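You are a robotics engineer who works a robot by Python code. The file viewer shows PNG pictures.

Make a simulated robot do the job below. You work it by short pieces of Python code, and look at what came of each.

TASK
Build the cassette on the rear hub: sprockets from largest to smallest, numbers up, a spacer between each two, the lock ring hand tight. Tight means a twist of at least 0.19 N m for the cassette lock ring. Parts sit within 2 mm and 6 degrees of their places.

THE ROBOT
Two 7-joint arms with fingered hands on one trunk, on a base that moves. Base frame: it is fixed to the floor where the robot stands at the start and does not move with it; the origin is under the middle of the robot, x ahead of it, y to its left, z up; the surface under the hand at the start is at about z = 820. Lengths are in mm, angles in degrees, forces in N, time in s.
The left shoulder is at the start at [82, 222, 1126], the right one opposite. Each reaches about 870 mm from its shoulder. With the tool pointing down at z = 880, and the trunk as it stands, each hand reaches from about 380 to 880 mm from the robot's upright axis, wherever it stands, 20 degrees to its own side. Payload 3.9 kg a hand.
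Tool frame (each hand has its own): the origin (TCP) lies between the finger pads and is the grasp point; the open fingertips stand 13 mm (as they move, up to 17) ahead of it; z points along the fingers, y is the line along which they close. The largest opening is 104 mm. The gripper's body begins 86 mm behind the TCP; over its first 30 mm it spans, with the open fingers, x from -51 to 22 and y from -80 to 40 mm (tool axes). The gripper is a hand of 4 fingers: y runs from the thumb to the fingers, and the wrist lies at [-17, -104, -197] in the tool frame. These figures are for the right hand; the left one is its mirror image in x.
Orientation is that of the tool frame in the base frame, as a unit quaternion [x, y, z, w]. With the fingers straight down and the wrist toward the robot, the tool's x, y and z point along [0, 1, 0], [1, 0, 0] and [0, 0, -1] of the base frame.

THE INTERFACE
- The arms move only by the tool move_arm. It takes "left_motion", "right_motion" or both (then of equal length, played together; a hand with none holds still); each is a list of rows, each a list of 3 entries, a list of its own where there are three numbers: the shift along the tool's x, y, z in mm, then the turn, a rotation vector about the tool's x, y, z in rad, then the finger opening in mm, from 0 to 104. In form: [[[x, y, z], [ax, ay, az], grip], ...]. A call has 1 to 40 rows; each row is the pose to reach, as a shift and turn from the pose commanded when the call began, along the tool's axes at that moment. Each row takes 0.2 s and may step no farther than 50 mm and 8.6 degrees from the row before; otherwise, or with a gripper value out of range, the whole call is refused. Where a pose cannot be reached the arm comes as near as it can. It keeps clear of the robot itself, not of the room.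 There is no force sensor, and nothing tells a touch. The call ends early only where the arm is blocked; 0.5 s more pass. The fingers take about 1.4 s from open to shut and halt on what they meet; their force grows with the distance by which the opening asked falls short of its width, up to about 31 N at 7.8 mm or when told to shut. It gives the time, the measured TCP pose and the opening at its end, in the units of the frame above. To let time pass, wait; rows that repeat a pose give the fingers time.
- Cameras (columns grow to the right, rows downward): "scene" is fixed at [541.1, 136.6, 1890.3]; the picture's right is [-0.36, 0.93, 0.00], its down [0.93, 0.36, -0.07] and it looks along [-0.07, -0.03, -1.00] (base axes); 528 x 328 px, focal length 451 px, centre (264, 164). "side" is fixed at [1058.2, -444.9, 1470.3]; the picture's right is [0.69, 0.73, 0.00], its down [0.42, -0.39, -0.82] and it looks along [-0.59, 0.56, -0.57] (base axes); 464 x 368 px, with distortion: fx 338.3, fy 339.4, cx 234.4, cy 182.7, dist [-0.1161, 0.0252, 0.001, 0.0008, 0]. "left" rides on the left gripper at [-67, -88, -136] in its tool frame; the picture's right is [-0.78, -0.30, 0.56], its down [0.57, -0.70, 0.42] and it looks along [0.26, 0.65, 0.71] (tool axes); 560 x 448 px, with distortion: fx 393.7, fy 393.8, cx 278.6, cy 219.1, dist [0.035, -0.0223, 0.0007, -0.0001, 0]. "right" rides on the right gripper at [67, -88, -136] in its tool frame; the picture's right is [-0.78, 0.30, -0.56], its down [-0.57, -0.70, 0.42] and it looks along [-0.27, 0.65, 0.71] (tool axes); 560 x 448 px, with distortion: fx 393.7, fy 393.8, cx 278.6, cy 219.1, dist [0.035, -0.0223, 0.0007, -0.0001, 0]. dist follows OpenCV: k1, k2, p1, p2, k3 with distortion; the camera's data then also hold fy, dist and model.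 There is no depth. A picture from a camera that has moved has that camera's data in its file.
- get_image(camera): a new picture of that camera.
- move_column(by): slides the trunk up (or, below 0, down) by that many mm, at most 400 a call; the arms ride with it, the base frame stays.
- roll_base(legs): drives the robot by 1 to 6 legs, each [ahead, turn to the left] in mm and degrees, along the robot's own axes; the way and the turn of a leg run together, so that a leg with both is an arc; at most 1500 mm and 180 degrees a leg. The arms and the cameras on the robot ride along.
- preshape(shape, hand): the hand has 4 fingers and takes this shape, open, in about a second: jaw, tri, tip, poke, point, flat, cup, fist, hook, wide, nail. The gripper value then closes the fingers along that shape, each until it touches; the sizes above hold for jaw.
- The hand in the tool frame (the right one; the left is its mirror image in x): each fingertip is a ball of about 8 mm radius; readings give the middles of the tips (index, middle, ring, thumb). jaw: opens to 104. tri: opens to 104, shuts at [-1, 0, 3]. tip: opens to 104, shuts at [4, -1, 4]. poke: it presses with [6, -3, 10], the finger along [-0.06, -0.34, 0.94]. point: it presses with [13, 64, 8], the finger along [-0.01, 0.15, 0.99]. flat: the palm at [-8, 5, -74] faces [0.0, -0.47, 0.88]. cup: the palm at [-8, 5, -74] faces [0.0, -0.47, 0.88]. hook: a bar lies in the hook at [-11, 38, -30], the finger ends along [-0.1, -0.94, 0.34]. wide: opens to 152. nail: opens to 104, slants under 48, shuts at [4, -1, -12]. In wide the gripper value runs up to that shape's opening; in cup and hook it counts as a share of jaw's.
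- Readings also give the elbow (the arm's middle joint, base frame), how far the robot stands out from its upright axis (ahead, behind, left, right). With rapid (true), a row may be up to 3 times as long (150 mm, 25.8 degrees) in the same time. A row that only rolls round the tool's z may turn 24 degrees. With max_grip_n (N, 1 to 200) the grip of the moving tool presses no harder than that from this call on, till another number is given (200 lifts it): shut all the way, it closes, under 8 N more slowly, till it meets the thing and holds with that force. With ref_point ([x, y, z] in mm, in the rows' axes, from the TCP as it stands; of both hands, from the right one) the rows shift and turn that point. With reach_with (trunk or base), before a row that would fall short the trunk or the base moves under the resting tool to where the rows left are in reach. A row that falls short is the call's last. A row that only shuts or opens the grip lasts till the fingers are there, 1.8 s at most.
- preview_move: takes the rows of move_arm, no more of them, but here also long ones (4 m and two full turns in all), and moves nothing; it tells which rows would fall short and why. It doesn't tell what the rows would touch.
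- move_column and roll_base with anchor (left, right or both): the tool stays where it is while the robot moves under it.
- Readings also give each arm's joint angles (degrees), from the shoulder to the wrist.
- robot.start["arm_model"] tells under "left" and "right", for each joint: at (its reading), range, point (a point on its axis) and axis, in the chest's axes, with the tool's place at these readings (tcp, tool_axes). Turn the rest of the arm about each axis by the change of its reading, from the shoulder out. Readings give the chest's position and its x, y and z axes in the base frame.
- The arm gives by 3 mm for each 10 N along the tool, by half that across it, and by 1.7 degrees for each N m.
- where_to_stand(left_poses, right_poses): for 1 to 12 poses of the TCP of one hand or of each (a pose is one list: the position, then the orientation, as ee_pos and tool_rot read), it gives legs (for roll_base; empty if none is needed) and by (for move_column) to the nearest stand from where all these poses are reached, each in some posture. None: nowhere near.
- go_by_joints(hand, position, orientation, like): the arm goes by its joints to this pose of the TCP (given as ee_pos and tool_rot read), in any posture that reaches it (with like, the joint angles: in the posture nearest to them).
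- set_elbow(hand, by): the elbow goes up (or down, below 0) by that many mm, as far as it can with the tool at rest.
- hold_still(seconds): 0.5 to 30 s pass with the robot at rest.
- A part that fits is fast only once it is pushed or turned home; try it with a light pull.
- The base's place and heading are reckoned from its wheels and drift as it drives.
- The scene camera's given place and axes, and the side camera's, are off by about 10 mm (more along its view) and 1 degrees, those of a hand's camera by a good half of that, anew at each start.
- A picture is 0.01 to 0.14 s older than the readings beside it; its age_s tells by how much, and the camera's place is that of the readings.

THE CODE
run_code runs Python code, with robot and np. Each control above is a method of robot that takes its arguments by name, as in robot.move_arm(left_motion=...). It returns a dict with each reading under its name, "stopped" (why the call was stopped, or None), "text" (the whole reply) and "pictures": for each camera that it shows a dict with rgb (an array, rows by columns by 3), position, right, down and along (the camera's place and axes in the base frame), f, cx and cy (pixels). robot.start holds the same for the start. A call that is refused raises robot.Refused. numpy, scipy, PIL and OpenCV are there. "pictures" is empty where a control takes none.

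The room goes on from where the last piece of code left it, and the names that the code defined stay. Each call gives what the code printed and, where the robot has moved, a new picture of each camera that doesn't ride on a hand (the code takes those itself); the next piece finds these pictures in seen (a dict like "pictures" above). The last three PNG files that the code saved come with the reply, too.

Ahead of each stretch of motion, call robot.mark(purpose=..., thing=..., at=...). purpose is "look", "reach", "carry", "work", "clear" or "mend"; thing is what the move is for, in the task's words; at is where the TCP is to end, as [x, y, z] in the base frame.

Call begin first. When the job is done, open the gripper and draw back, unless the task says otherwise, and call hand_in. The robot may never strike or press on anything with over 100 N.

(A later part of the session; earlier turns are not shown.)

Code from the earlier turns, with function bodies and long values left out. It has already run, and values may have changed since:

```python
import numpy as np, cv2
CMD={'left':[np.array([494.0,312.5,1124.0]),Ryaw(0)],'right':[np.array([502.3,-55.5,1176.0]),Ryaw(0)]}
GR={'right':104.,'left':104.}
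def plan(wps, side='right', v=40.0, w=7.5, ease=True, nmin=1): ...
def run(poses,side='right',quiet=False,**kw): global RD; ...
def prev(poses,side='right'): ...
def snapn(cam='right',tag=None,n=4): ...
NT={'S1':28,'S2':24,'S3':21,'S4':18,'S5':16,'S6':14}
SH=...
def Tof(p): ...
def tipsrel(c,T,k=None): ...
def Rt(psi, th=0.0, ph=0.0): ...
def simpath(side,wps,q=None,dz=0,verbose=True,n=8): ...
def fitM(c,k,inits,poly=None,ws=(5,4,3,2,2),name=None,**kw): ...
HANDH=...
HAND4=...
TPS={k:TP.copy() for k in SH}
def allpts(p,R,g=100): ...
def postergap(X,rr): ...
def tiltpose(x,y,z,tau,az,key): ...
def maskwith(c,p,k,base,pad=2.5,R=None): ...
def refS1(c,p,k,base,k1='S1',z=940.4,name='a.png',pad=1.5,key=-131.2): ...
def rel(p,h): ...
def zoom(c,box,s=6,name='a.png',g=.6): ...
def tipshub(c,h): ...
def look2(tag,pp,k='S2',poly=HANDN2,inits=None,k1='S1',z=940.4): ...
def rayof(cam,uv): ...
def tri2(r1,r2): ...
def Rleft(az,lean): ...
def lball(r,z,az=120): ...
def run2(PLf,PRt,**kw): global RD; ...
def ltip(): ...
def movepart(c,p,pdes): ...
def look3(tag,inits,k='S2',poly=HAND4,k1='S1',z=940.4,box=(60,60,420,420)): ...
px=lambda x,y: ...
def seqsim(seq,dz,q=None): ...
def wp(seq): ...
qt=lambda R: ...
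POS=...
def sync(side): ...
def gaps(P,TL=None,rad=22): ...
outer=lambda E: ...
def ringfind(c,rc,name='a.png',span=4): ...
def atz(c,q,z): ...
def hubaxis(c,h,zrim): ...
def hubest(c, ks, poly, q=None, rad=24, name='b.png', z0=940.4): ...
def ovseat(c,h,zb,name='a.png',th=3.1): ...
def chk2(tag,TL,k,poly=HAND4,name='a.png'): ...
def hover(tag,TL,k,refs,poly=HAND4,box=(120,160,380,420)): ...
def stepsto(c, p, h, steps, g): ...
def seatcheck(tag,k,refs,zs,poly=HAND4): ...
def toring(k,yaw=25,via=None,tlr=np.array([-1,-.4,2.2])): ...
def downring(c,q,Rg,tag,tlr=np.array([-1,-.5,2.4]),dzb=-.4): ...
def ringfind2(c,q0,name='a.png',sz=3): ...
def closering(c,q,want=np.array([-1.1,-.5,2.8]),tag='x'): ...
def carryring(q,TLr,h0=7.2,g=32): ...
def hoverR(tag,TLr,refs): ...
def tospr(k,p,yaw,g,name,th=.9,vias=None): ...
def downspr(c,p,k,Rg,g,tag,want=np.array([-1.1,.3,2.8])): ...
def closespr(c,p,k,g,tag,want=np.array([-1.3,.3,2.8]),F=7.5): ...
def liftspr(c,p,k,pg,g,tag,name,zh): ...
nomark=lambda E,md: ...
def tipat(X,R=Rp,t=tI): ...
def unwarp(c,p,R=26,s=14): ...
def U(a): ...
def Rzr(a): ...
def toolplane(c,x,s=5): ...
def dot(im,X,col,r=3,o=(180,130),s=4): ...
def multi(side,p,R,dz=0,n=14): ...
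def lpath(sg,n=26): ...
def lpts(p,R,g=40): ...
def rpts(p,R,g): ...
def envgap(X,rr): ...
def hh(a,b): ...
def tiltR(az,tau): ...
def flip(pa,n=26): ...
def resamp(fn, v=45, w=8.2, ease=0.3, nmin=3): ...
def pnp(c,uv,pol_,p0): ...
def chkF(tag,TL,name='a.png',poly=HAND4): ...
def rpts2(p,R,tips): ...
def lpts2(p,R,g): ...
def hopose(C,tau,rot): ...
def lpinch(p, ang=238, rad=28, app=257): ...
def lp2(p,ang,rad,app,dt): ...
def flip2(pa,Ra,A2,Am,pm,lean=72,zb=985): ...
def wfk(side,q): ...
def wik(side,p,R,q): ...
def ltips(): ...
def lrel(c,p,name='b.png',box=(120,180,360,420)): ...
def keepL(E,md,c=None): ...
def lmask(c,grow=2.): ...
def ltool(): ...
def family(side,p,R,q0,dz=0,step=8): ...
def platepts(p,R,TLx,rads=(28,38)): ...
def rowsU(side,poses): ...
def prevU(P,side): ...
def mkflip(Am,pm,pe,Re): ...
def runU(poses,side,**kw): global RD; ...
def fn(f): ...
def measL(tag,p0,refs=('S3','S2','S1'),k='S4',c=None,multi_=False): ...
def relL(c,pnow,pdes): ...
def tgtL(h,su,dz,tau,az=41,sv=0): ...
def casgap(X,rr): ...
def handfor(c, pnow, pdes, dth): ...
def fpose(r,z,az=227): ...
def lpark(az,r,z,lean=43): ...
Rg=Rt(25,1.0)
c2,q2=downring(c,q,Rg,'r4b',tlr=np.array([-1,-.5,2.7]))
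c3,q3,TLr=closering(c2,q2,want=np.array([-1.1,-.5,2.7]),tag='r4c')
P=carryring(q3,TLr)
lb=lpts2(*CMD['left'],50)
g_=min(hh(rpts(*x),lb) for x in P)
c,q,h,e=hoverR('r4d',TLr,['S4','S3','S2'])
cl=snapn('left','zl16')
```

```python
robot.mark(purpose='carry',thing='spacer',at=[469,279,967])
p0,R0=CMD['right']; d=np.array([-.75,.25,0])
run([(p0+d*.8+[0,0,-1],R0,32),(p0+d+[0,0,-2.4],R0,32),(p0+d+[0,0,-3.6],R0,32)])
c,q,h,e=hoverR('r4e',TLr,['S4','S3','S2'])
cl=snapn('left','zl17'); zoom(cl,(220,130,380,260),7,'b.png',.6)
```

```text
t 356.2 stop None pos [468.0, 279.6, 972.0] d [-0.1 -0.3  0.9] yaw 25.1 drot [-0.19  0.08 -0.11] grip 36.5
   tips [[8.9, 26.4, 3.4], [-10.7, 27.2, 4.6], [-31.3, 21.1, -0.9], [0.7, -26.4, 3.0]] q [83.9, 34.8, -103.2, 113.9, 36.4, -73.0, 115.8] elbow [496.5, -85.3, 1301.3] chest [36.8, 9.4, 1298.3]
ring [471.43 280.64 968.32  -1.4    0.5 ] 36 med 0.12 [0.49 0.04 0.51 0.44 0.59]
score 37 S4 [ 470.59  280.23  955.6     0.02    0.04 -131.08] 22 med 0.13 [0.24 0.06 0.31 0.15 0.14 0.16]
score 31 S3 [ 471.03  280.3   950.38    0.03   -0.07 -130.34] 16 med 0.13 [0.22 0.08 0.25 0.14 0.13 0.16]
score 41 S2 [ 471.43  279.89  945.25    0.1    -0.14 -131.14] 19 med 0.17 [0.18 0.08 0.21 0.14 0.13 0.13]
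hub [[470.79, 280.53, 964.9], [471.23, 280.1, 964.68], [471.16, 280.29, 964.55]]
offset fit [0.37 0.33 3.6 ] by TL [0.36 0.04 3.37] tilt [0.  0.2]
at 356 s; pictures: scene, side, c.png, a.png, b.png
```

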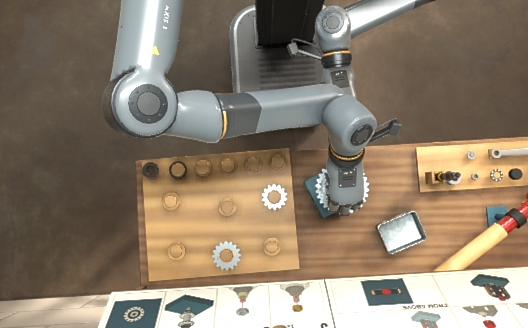

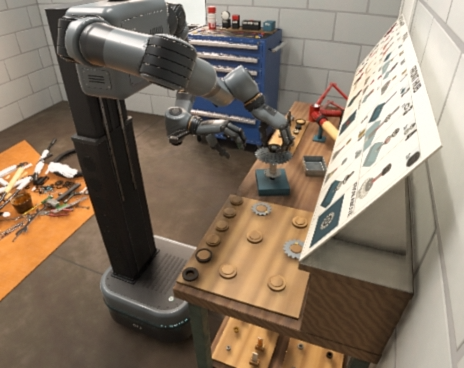

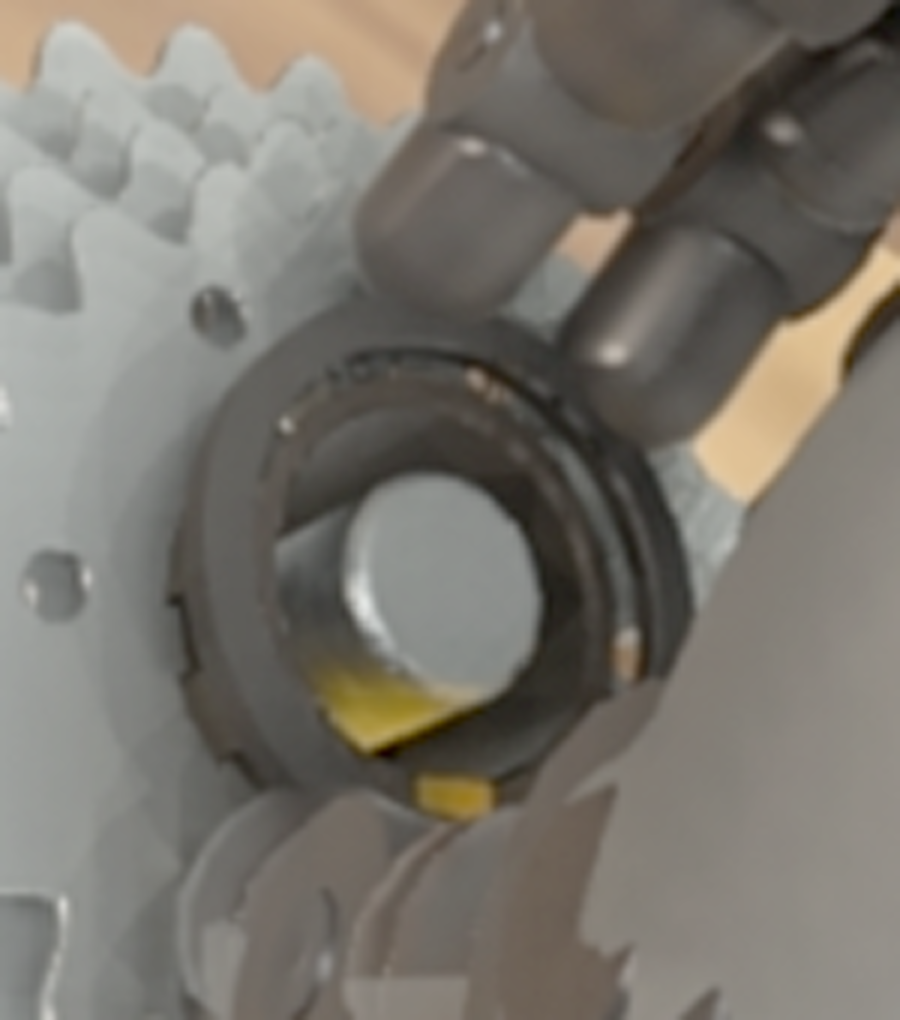

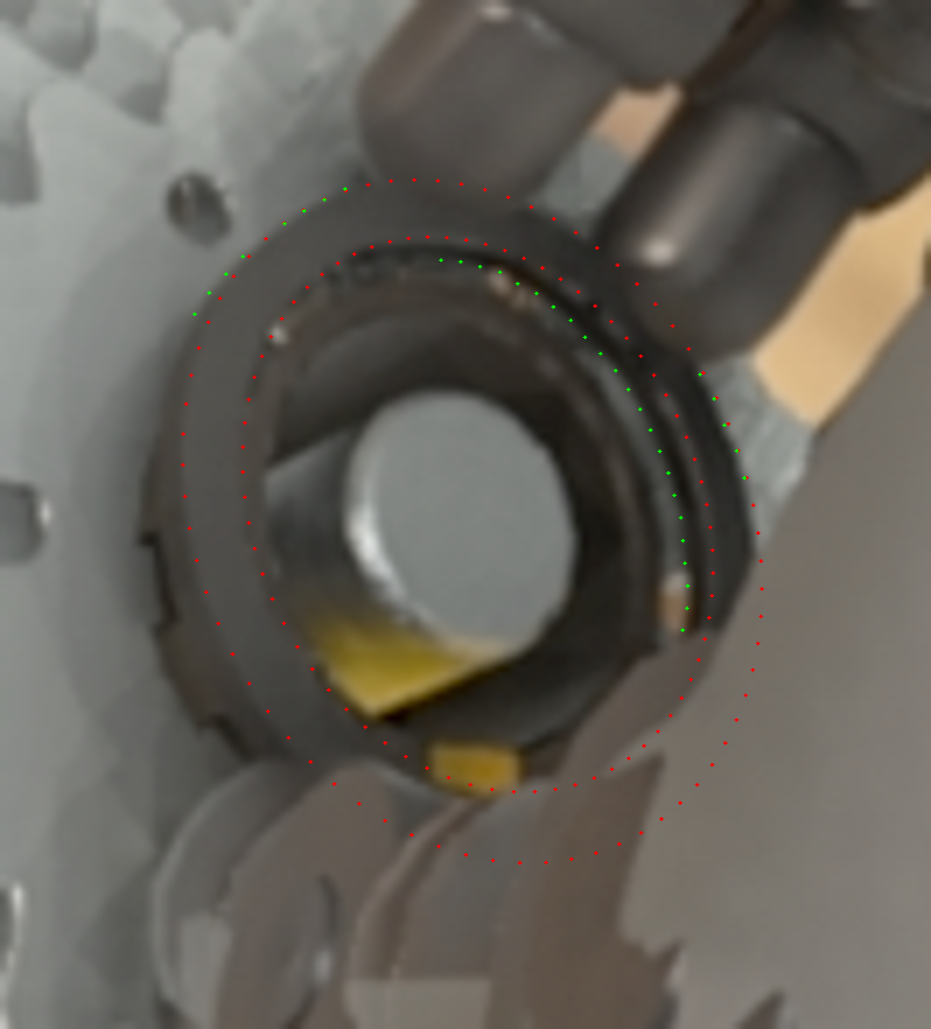

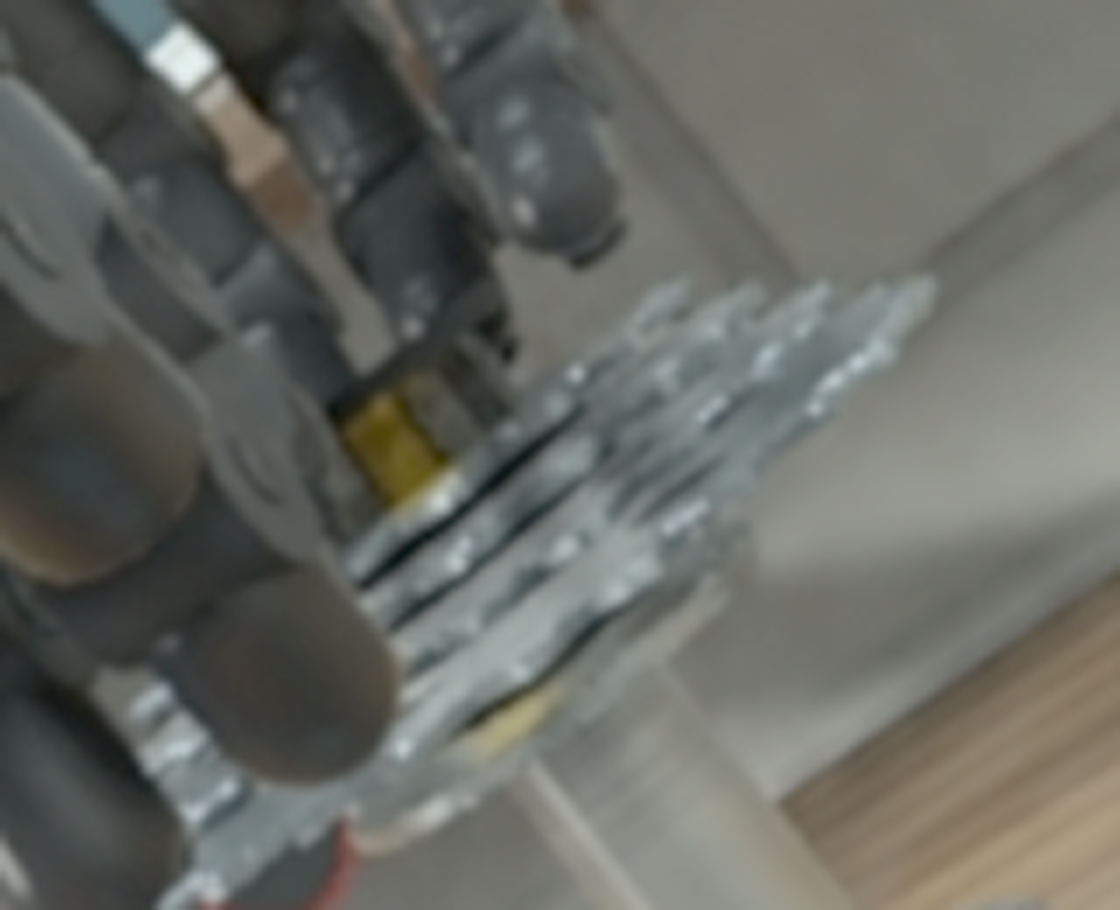

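```python
p0,R0=CMD['right']; d=np.array([-.2,-.1,0])
run([(p0+d+[0,0,-1.5],R0,32),(p0+d+[0,0,-2.9],R0,32)])
c,q,h,e=hoverR('r4f',TLr,['S4','S3','S2'])
cl=snapn('left','zl18'); zoom(cl,(220,130,380,260),7,'b.png',.6)
```

```text
t 357.1 stop None pos [468.9, 278.6, 967.1] d [ 1.  -1.2 -1.1] yaw 25.1 drot [-0.19  0.08 -0.11] grip 36.5
   tips [[8.9, 26.4, 3.4], [-10.7, 27.2, 4.6], [-31.3, 21.1, -0.9], [0.7, -26.4, 3.0]] q [83.7, 34.5, -103.5, 113.5, 35.9, -72.8, 116.0] elbow [496.7, -83.8, 1300.1] chest [37.0, 8.5, 1299.6]
ring [469.88 280.12 963.57  -1.76  -0.51] 36 med 0.37 [0.5  0.04 0.54 0.5  0.66]
score 33 S4 [ 469.4   279.39  952.45    0.01    0.01 -130.74] 20 med 0.26 [0.34 0.06 0.47 0.15 0.14 0.16]
score 30 S3 [ 469.44  279.59  947.36    0.08   -0.13 -130.26] 14 med 0.13 [0.21 0.08 0.25 0.14 0.13 0.16]
score 38 S2 [ 469.87  279.34  942.51    0.1    -0.11 -130.77] 18 med 0.14 [0.18 0.09 0.21 0.14 0.13 0.15]
hub [[469.6, 279.69, 961.75], [469.64, 279.39, 961.66], [469.6, 279.74, 961.81]]
offset fit [0.27 0.51 1.82] by TL [0.24 0.32 1.82] tilt [0.1 0.1]
at 357 s; pictures: scene, side, c.png, a.png, b.png
```

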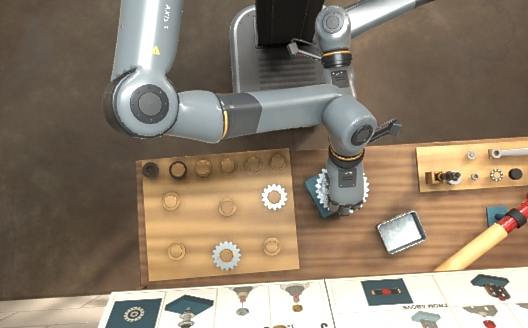

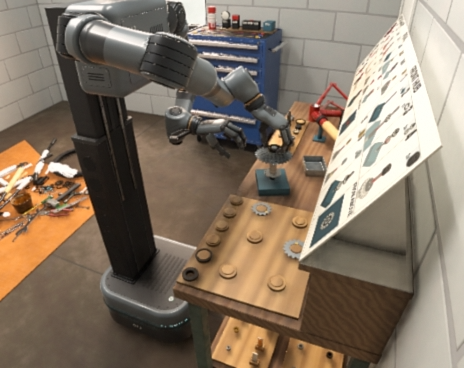

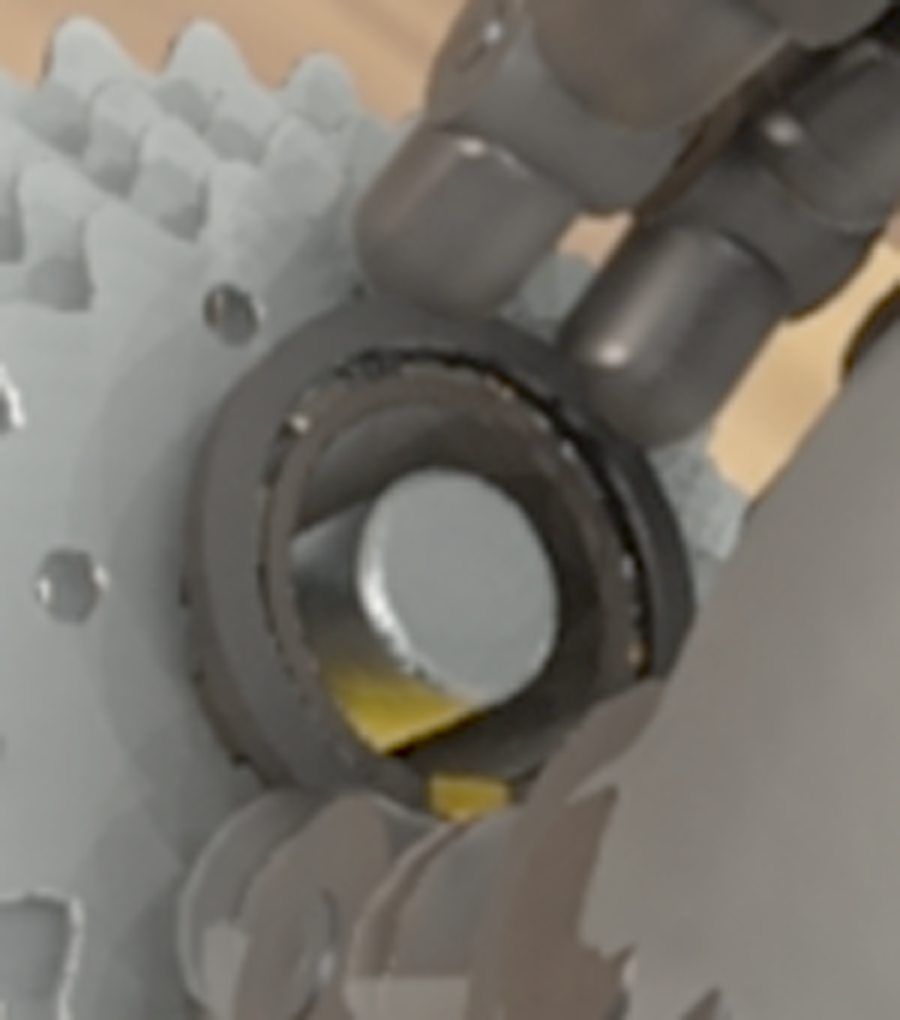

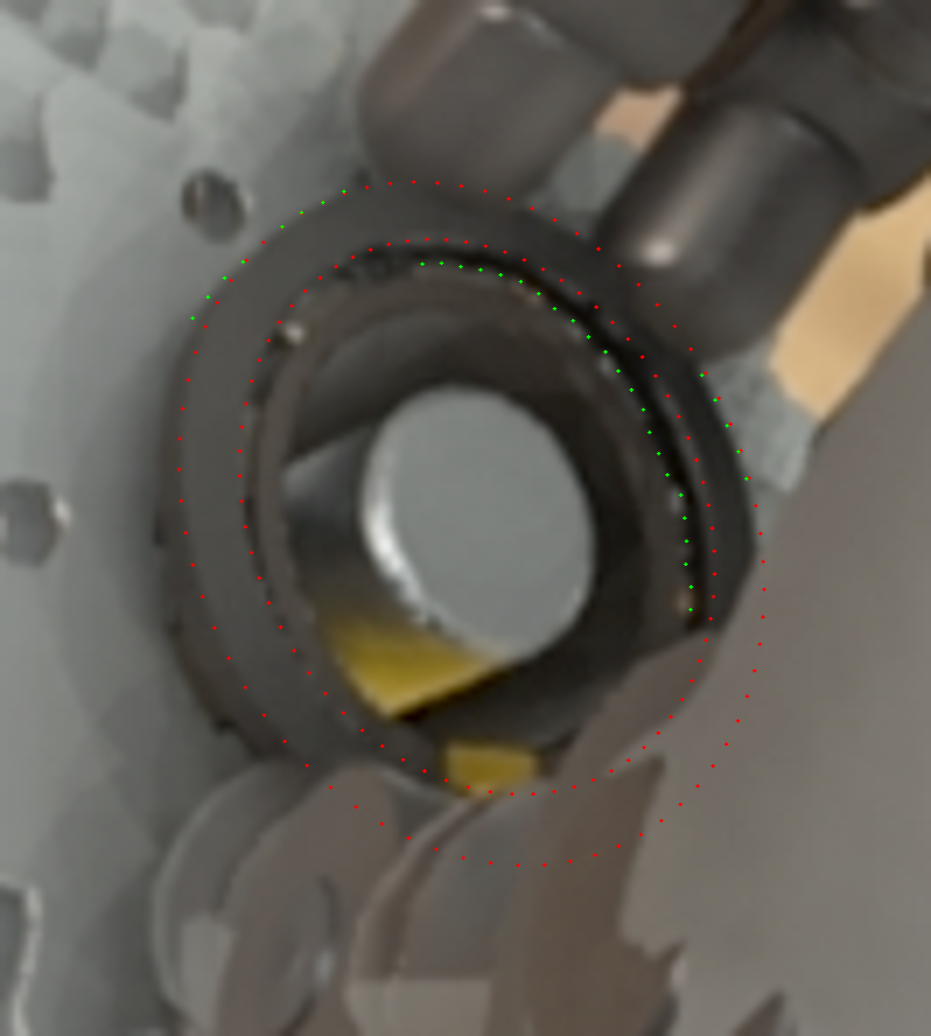

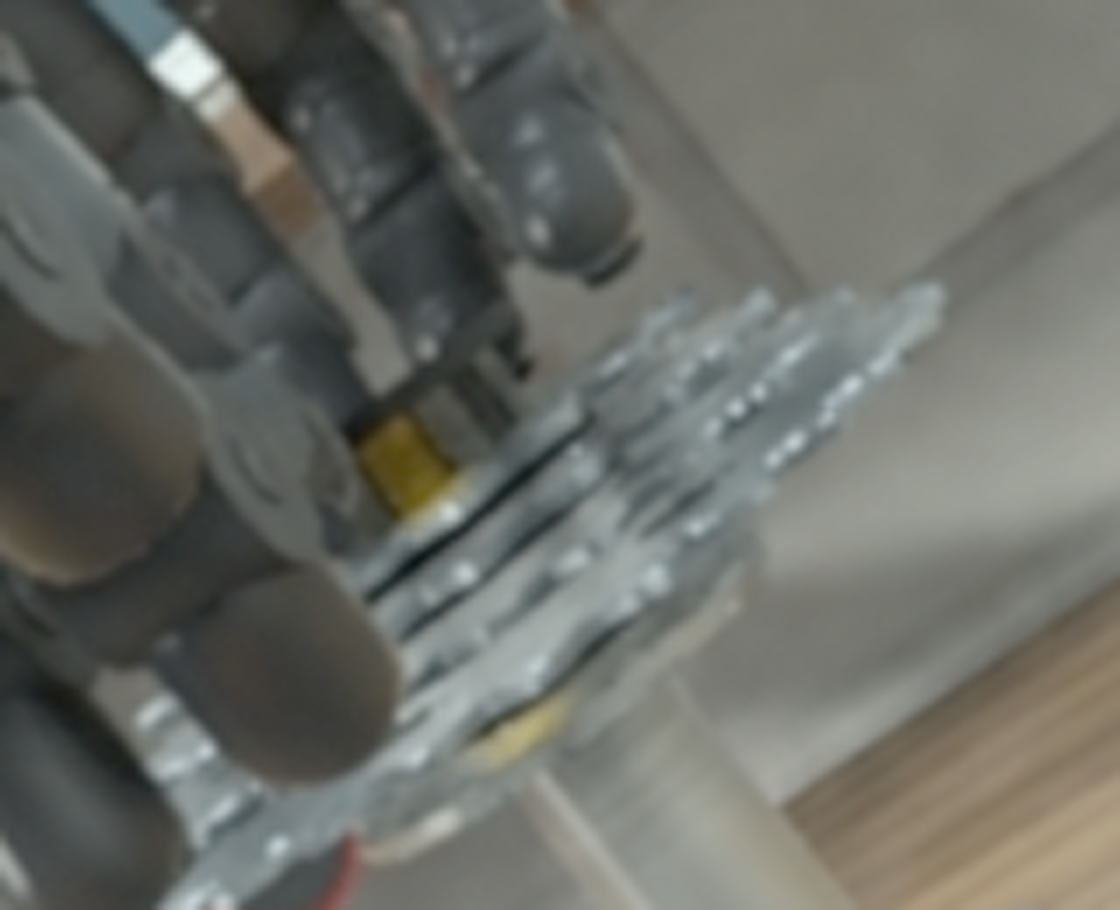

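```python
p0,R0=CMD['right']; d=np.array([-.15,-.35,0])
run([(p0+d+[0,0,-1.2],R0,32),(p0+d+[0,0,-2.5],R0,32)])
c,q,h,e=hoverR('r4g',TLr,['S4','S3','S2'])
cl=snapn('left','zl19'); zoom(cl,(220,130,380,260),7,'b.png',.6)
```

```text
t 357.6 stop None pos [468.9, 278.7, 967.2] d [ 1.1 -0.8  1.5] yaw 25.1 drot [-0.03  0.11 -0.1 ] grip 36.5
   tips [[8.9, 26.4, 3.4], [-10.7, 27.2, 4.6], [-31.3, 21.1, -0.9], [0.7, -26.4, 3.0]] q [83.6, 34.5, -103.5, 113.4, 36.0, -72.8, 116.0] elbow [497.4, -86.5, 1297.8] chest [36.7, 8.3, 1299.4]
ring [470.   280.16 963.58   1.74  -0.93] 29 med 0.19 [0.5  0.04 0.55 0.47 0.71]
score 34 S4 [ 468.79  279.86  954.97    0.03   -0.08 -130.62] 19 med 0.19 [0.3  0.06 0.43 0.15 0.14 0.16]
score 35 S3 [ 469.41  279.8   949.36    0.02   -0.09 -130.43] 14 med 0.18 [0.23 0.08 0.27 0.15 0.13 0.17]
score 36 S2 [ 470.13  279.45  944.12    0.12   -0.2  -130.87] 19 med 0.19 [0.19 0.09 0.21 0.14 0.13 0.15]
hub [[468.99, 280.16, 964.27], [469.61, 279.6, 963.66], [469.86, 279.85, 963.42]]
offset fit [ 0.51  0.29 -0.21] by TL [ 0.43  0.2  -0.16] tilt [0.1 0.2]
at 358 s; pictures: scene, side, c.png, a.png, b.png
```

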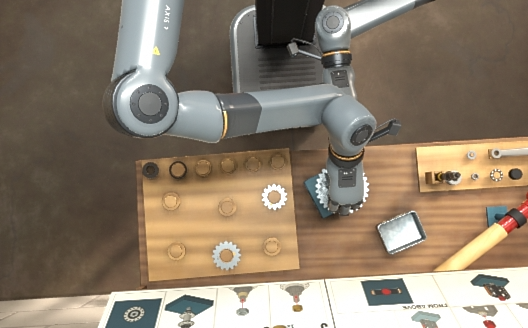

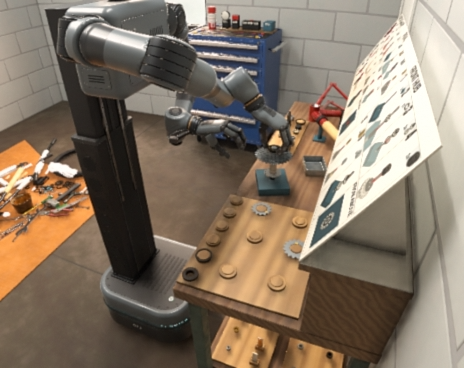

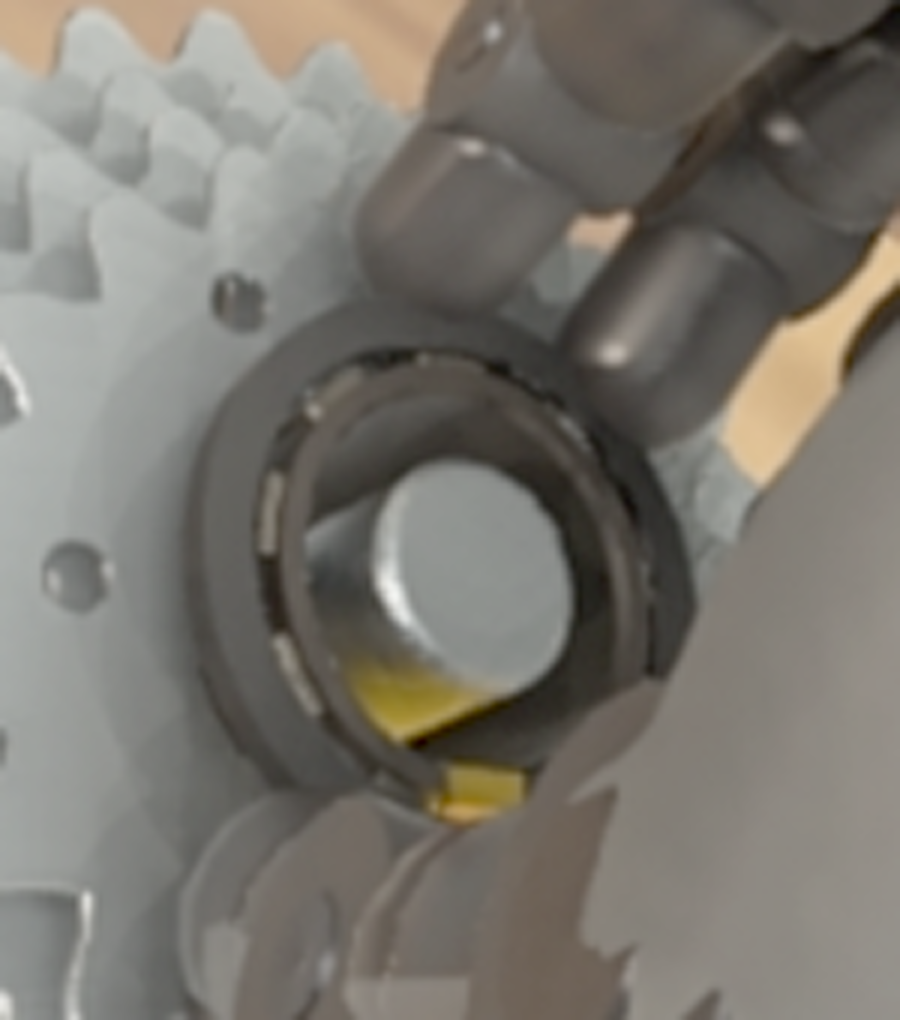

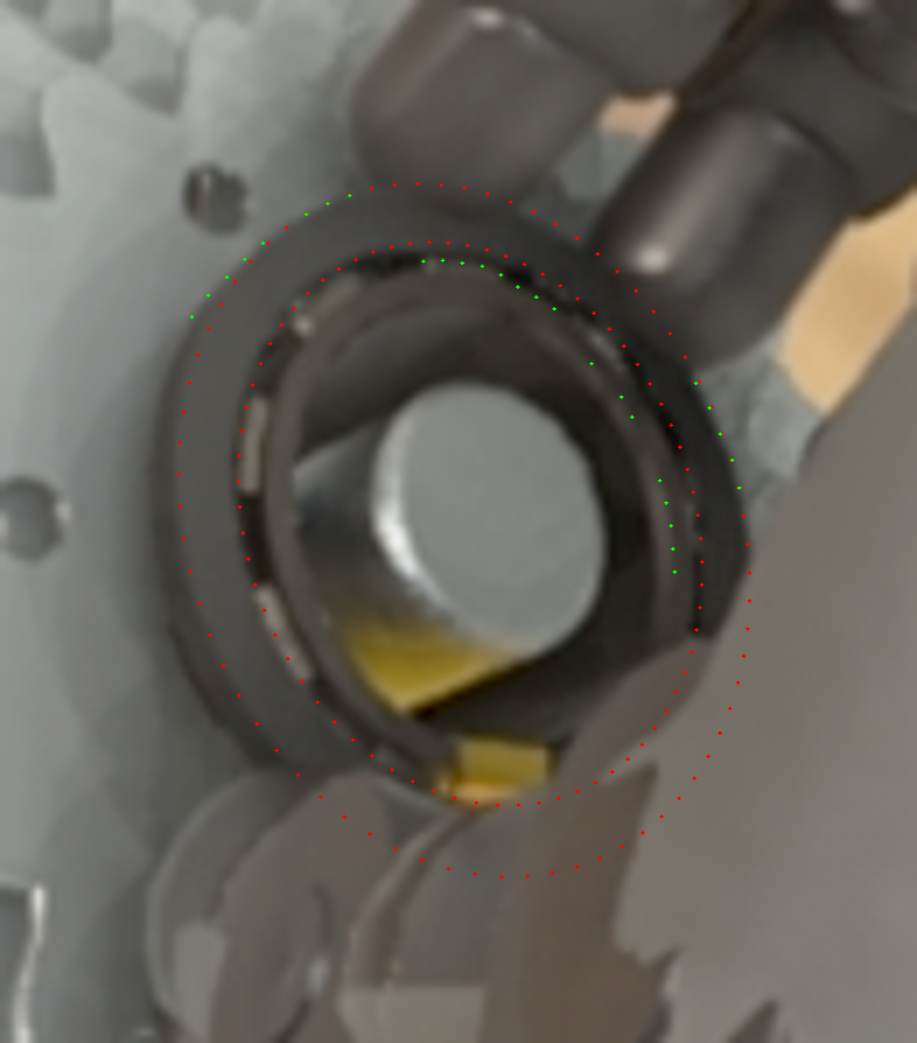

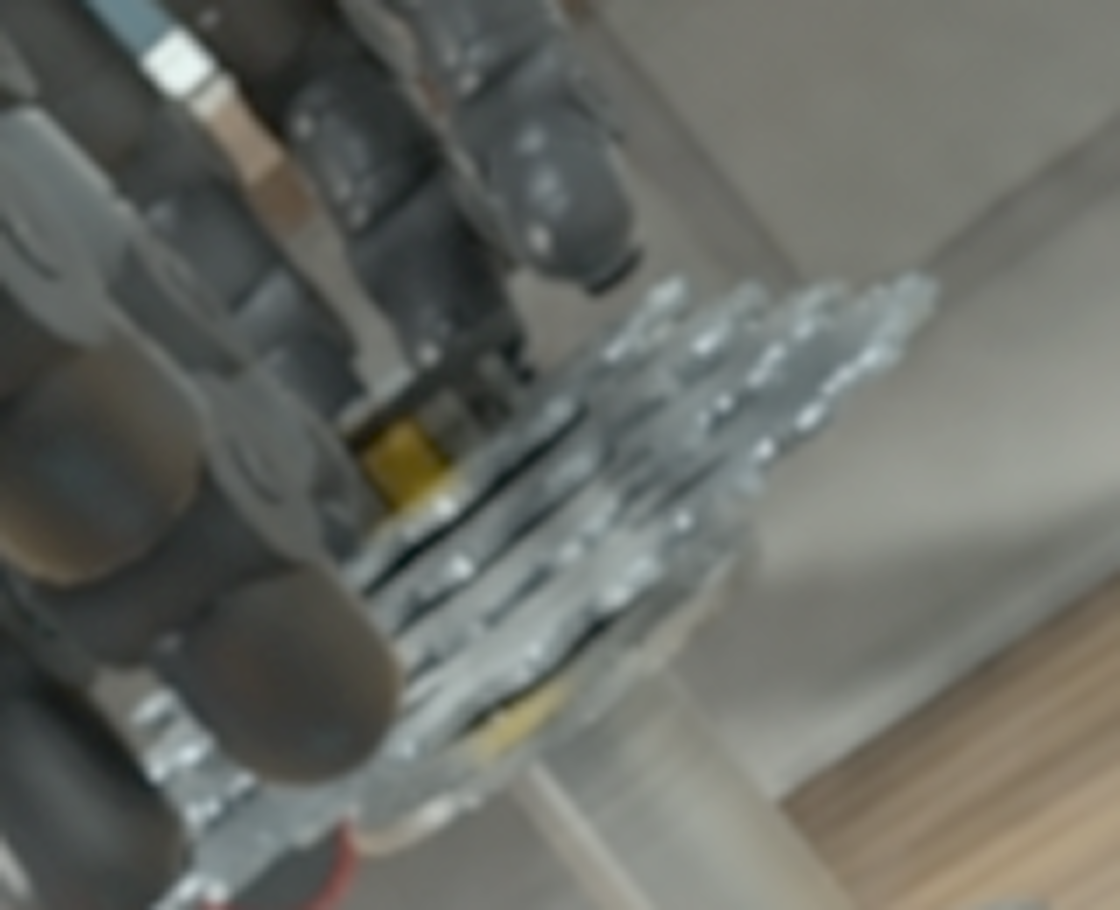

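```python
p0,R0=CMD['right']; robot.mark(purpose='clear',thing='spacer',at=list((p0+[0,0,18]).round()))
run([(p0,R0,46),(p0+[0,0,1.5],R0,58),(p0+[0,0,8],R0,58),(p0+[0,0,18],R0,58)])
c=snapn('right','r4h',4); h,_=hubest(c,['S3','S2','S1'],HANDH,None,name=None); ovseat(c,h,h[2]-9.3)
cl=snapn('left','zl20'); zoom(cl,(220,130,380,260),7,'b.png',.6)
```

```text
t 359.6 stop None pos [466.8, 280.1, 984.5] d [-1.   0.6  0.8] yaw 25.1 drot [-0.19  0.08 -0.11] grip 58.6
   tips [[10.6, 37.2, 3.5], [-10.7, 37.3, 3.8], [-33.6, 36.9, -0.2], [0.0, -39.2, 3.4]] q [85.1, 35.7, -102.1, 115.4, 37.8, -73.9, 115.3] elbow [498.3, -87.3, 1305.4] chest [37.4, 8.7, 1299.2]
score 37 S3 [ 469.83  279.75  952.14    0.03   -0.06 -129.82] 18 med 0.16 [0.21 0.08 0.26 0.14 0.13 0.15]
score 44 S2 [ 470.24  279.15  947.17    0.1    -0.13 -130.79] 22 med 0.18 [0.18 0.07 0.22 0.14 0.12 0.12]
score 50 S1 [ 469.3   279.62  942.69   -0.03    0.07 -130.36] 26 med 0.10 [0.15 0.05 0.22 0.14 0.11 0.09]
hub [[470.03, 279.55, 966.44], [469.97, 279.55, 966.47], [469.7, 279.57, 966.89]]
at 360 s; pictures: scene, side, a.png, b.png
```

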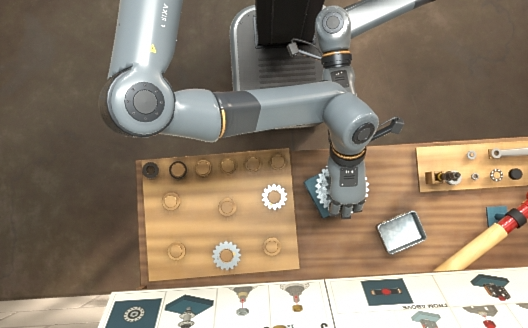

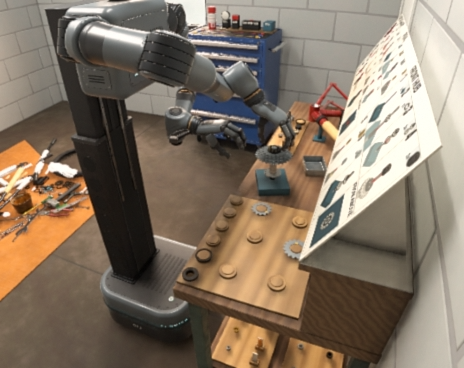

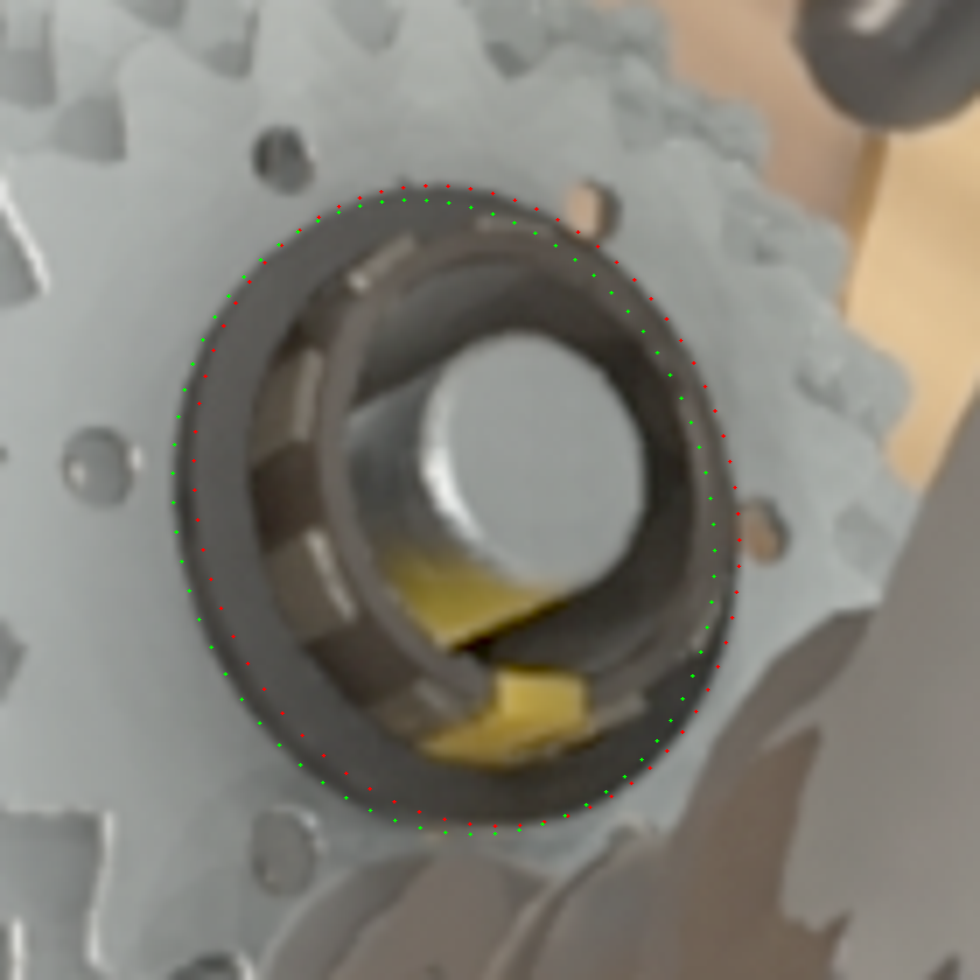

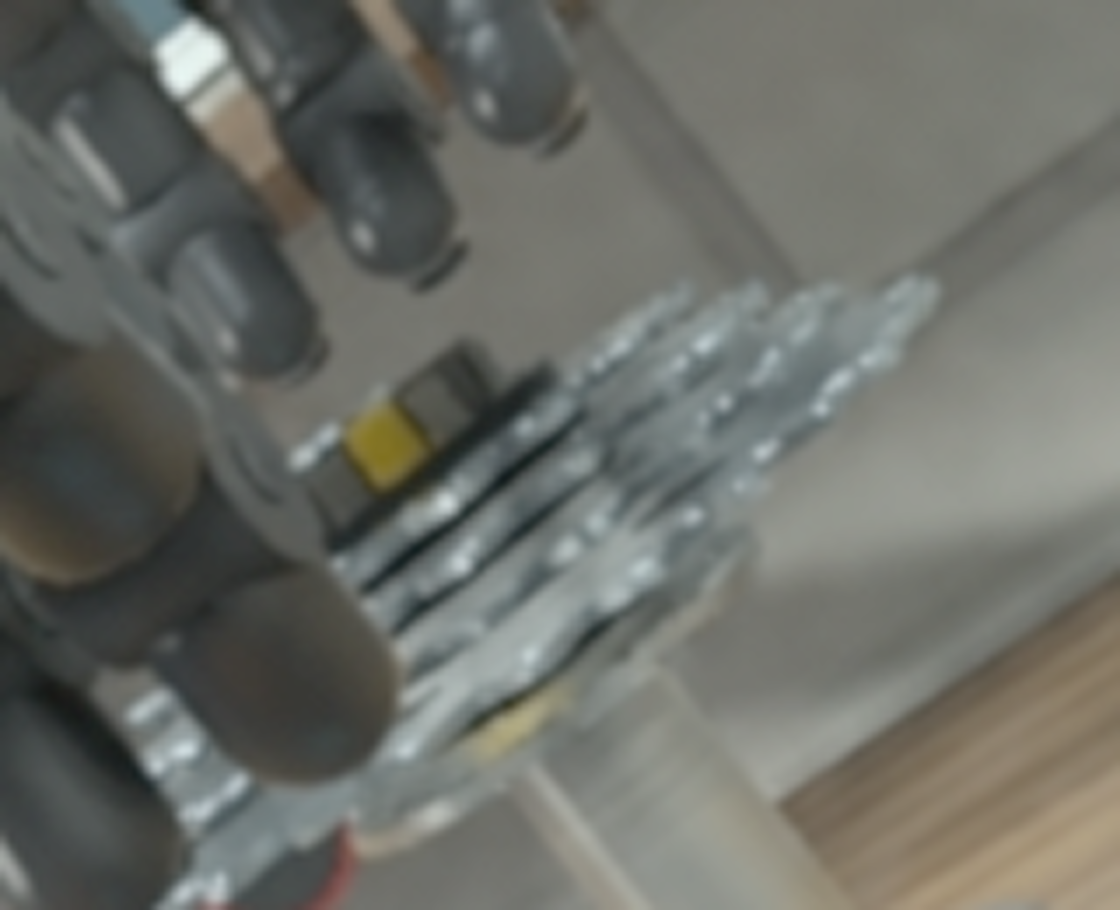

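```python
print(SH['S5'],TPS['S5'],SH['S6'],TPS['S6'],NT)
cs=snapn('scene','s5',4); zoom(cs,(130,140,310,290),6,'a.png',.9)
for ps in (-39.9,-17.4,-23.7):
    Rg=Rt(ps,.5); pp=np.array([720,96,843.]); ph=np.array([470,279,967.])
    W=[(np.array([560,230,985.]),Rt((25+ps)/2),70),(pp+[0,0,22],Rg,74),(pp,Rg,70),(np.array([600,170,880.]),Rt(ps+52),60),(np.array([540,215,985.]),Rt(ps+100),60),(ph,Rt(ps+103.7),60)]
    print(ps,prev(W)[:150].split('\n')[0],postergap(*allpts(pp,Rg,74)).round()); o=simpath('right',[(x[0],x[1]) for x in W],verbose=False); print('   ',o[2][0].round(),o[3][0].round(),o[5][0].round())
```

```text
[ 34.49243335   5.48901204   0.           0.         -10.61260732] [ 0.37282814  0.1387682   0.40051151 21.81477461  3.0441805 ] [30.65093325  5.46476929 -0.         -0.          0.1813098 ] [ 0.37282814  0.1387682   0.40051151 21.81477461  3.0441805 ] {'S1': 28, 'S2': 24, 'S3': 21, 'S4': 18, 'S5': 16, 'S6': 14}
-39.9 every row is in reach 6.0
    [  68.   34. -102.   70.   53.  -75.  134.] [  75.   46. -111.  103.   29.  -60.  119.] [  90.   43. -112.  114.   31.  -38.   88.]
-17.4 every row is in reach 35.0
    [  69.   42. -106.   79.   42.  -62.  124.] [  75.   52. -114.  103.   21.  -42.  104.] [  99.   42. -123.  109.   34.  -14.   74.]
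-23.7 every row is in reach 24.0
    [  69.   40. -105.   77.   45.  -66.  127.] [  75.   50. -113.  103.   23.  -47.  108.] [  96.   43. -119.  111.   33.  -21.   77.]
at 360 s; pictures: scene, side, a.png
```

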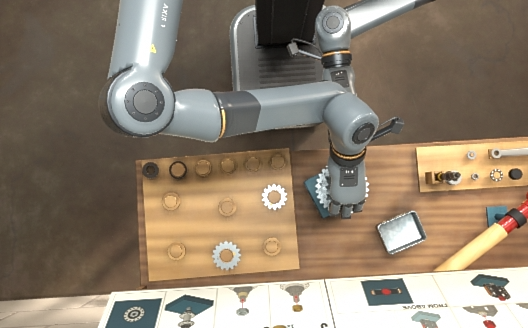

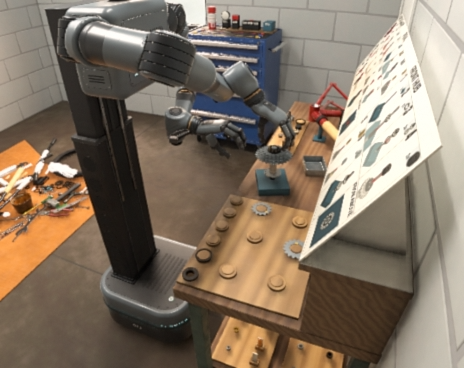

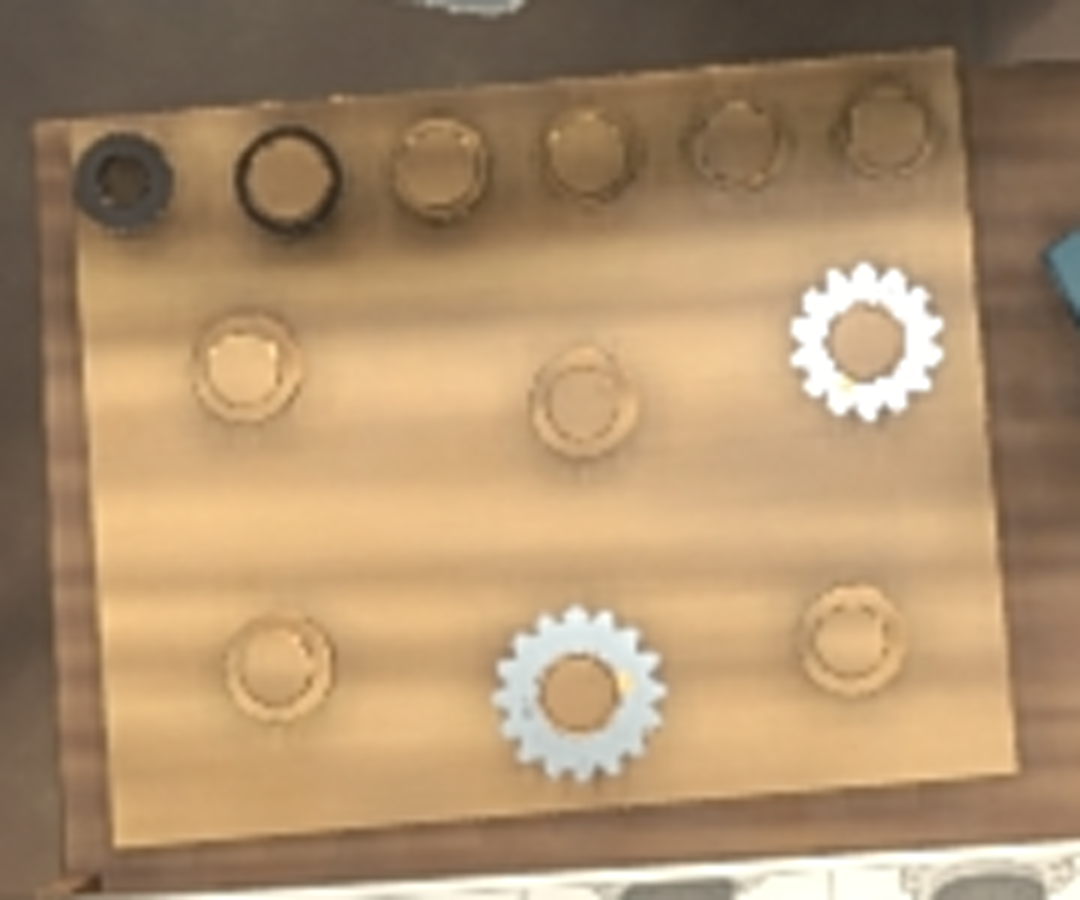

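```python
p5=np.array([*POS['S5'][:2],839.7,0,0,125.5])+[0,-2,0,0,0,0]; Rg=Rt(-28,.5); want=np.array([-2.3,.6,2.7])
hov=p5[:3]-Rg@want+[0,0,14]; p0,R0=CMD['right']; g0=GR['right']; GR['right']=104
P=plan([(np.array([505,250,990.]),Rt(19,.8),92),(np.array([590,180,960.]),Rt(-4,.5),80),(np.array([680,112,872.]),Rt(-25,.5),76),(hov,Rg,76)],v=32,w=6)
GR['right']=g0
gaps(P); print(prev(P)[:30], min(hh(rpts(*x),lb) for x in P).round(), [round(postergap(*allpts(*x))) for x in P], [round(x[0][2]) for x in P])
```

```text
rows 14 min gaps hand/body/wrist/cam/poster/part [ 32.  95. 101. 101.  10.  99.] from row 3 [ 33.  95. 107. 101.  10.  99.]
every row is in reach
right fi 43.0 [107, 102, 95, 86, 76, 66, 54, 44, 35, 35, 40, 32, 20, 10] [987, 989, 990, 987, 981, 970, 956, 936, 911, 889, 875, 866, 861, 856]
at 360 s; pictures: scene, side
```

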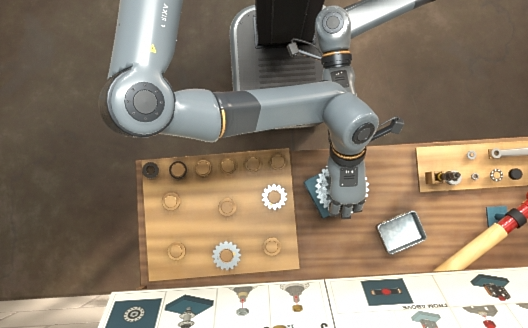

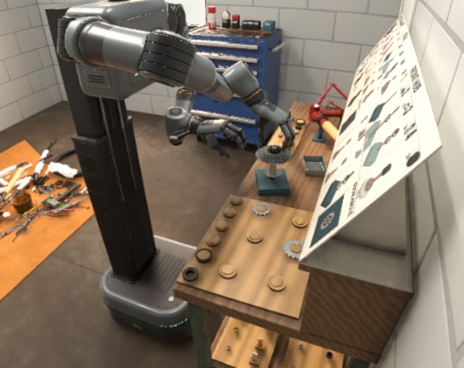

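```python
robot.mark(purpose='reach',thing='16T sprocket',at=list((hov-[0,0,14]).round()))
RD=robot.preshape(shape='tri',hand='right'); GR['right']=104
hv=hov-U(25)*18+[0,0,4]
P=plan([(np.array([505,250,990.]),Rt(19,.8),92),(np.array([590,175,955.]),Rt(-5,.5),80),(np.array([675,104,876.]),Rt(-26,.5),76),(hv,Rg,76)],v=32,w=6)
gaps(P); run(P)
c=snapn('right','s5a',4); zoom(c,(100,130,420,448),3,'b.png')
p5=fitM(c,'S5',[p5+[dx,dy,0,0,0,0] for dx in(-3,0,3) for dy in(-3,0,3)],poly=HAND4,name='a.png',prior=(p5,np.array([9,9,9,.15,.15,9]))); tipsrel(c,Tof(p5),'S5')
cs=snapn('scene','s5b',4); zoom(cs,(170,200,310,310),8,'c.png',.9)
```

```text
rows 14 min gaps hand/body/wrist/cam/poster/part [ 32.  96. 101. 103.  25.  99.] from row 3 [ 33.  96. 107. 103.  25.  99.]
t 363.8 stop None pos [703.2, 89.0, 857.2] d [-0.8 -1.3 -3.2] yaw -27.7 drot [-0.2   0.05  0.26] grip 78.2
   tips [[11.1, 46.5, 4.5], [-11.2, 46.3, 3.8], [-30.2, -6.3, -53.5], [0.0, -48.4, 3.0]] q [69.9, 42.5, -104.6, 83.1, 46.5, -71.1, 130.9] elbow [497.6, -148.6, 1244.3] chest [37.5, 7.7, 1299.7]
score 69 S5 [716.24  96.54 839.69   0.15  -0.19 126.17] 48 med 0.12 [0.08 0.14 0.21 0.1  0.11 0.06]
   tip r 38.3 ang -154.6 h 13.8 frac 0.60
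   tip r 44.3 ang 175.2 h 14.6 frac 0.26
   tip r 43.9 ang 96.1 h 71.7 frac 0.74
   tip r 57.8 ang 37.5 h 14.7 frac 0.14
   in tool [11.58  8.11 18.02] axis [-0.36  0.41] tool [703.54  90.2  857.66]
at 364 s; pictures: scene, side, b.png, a.png, c.png
```

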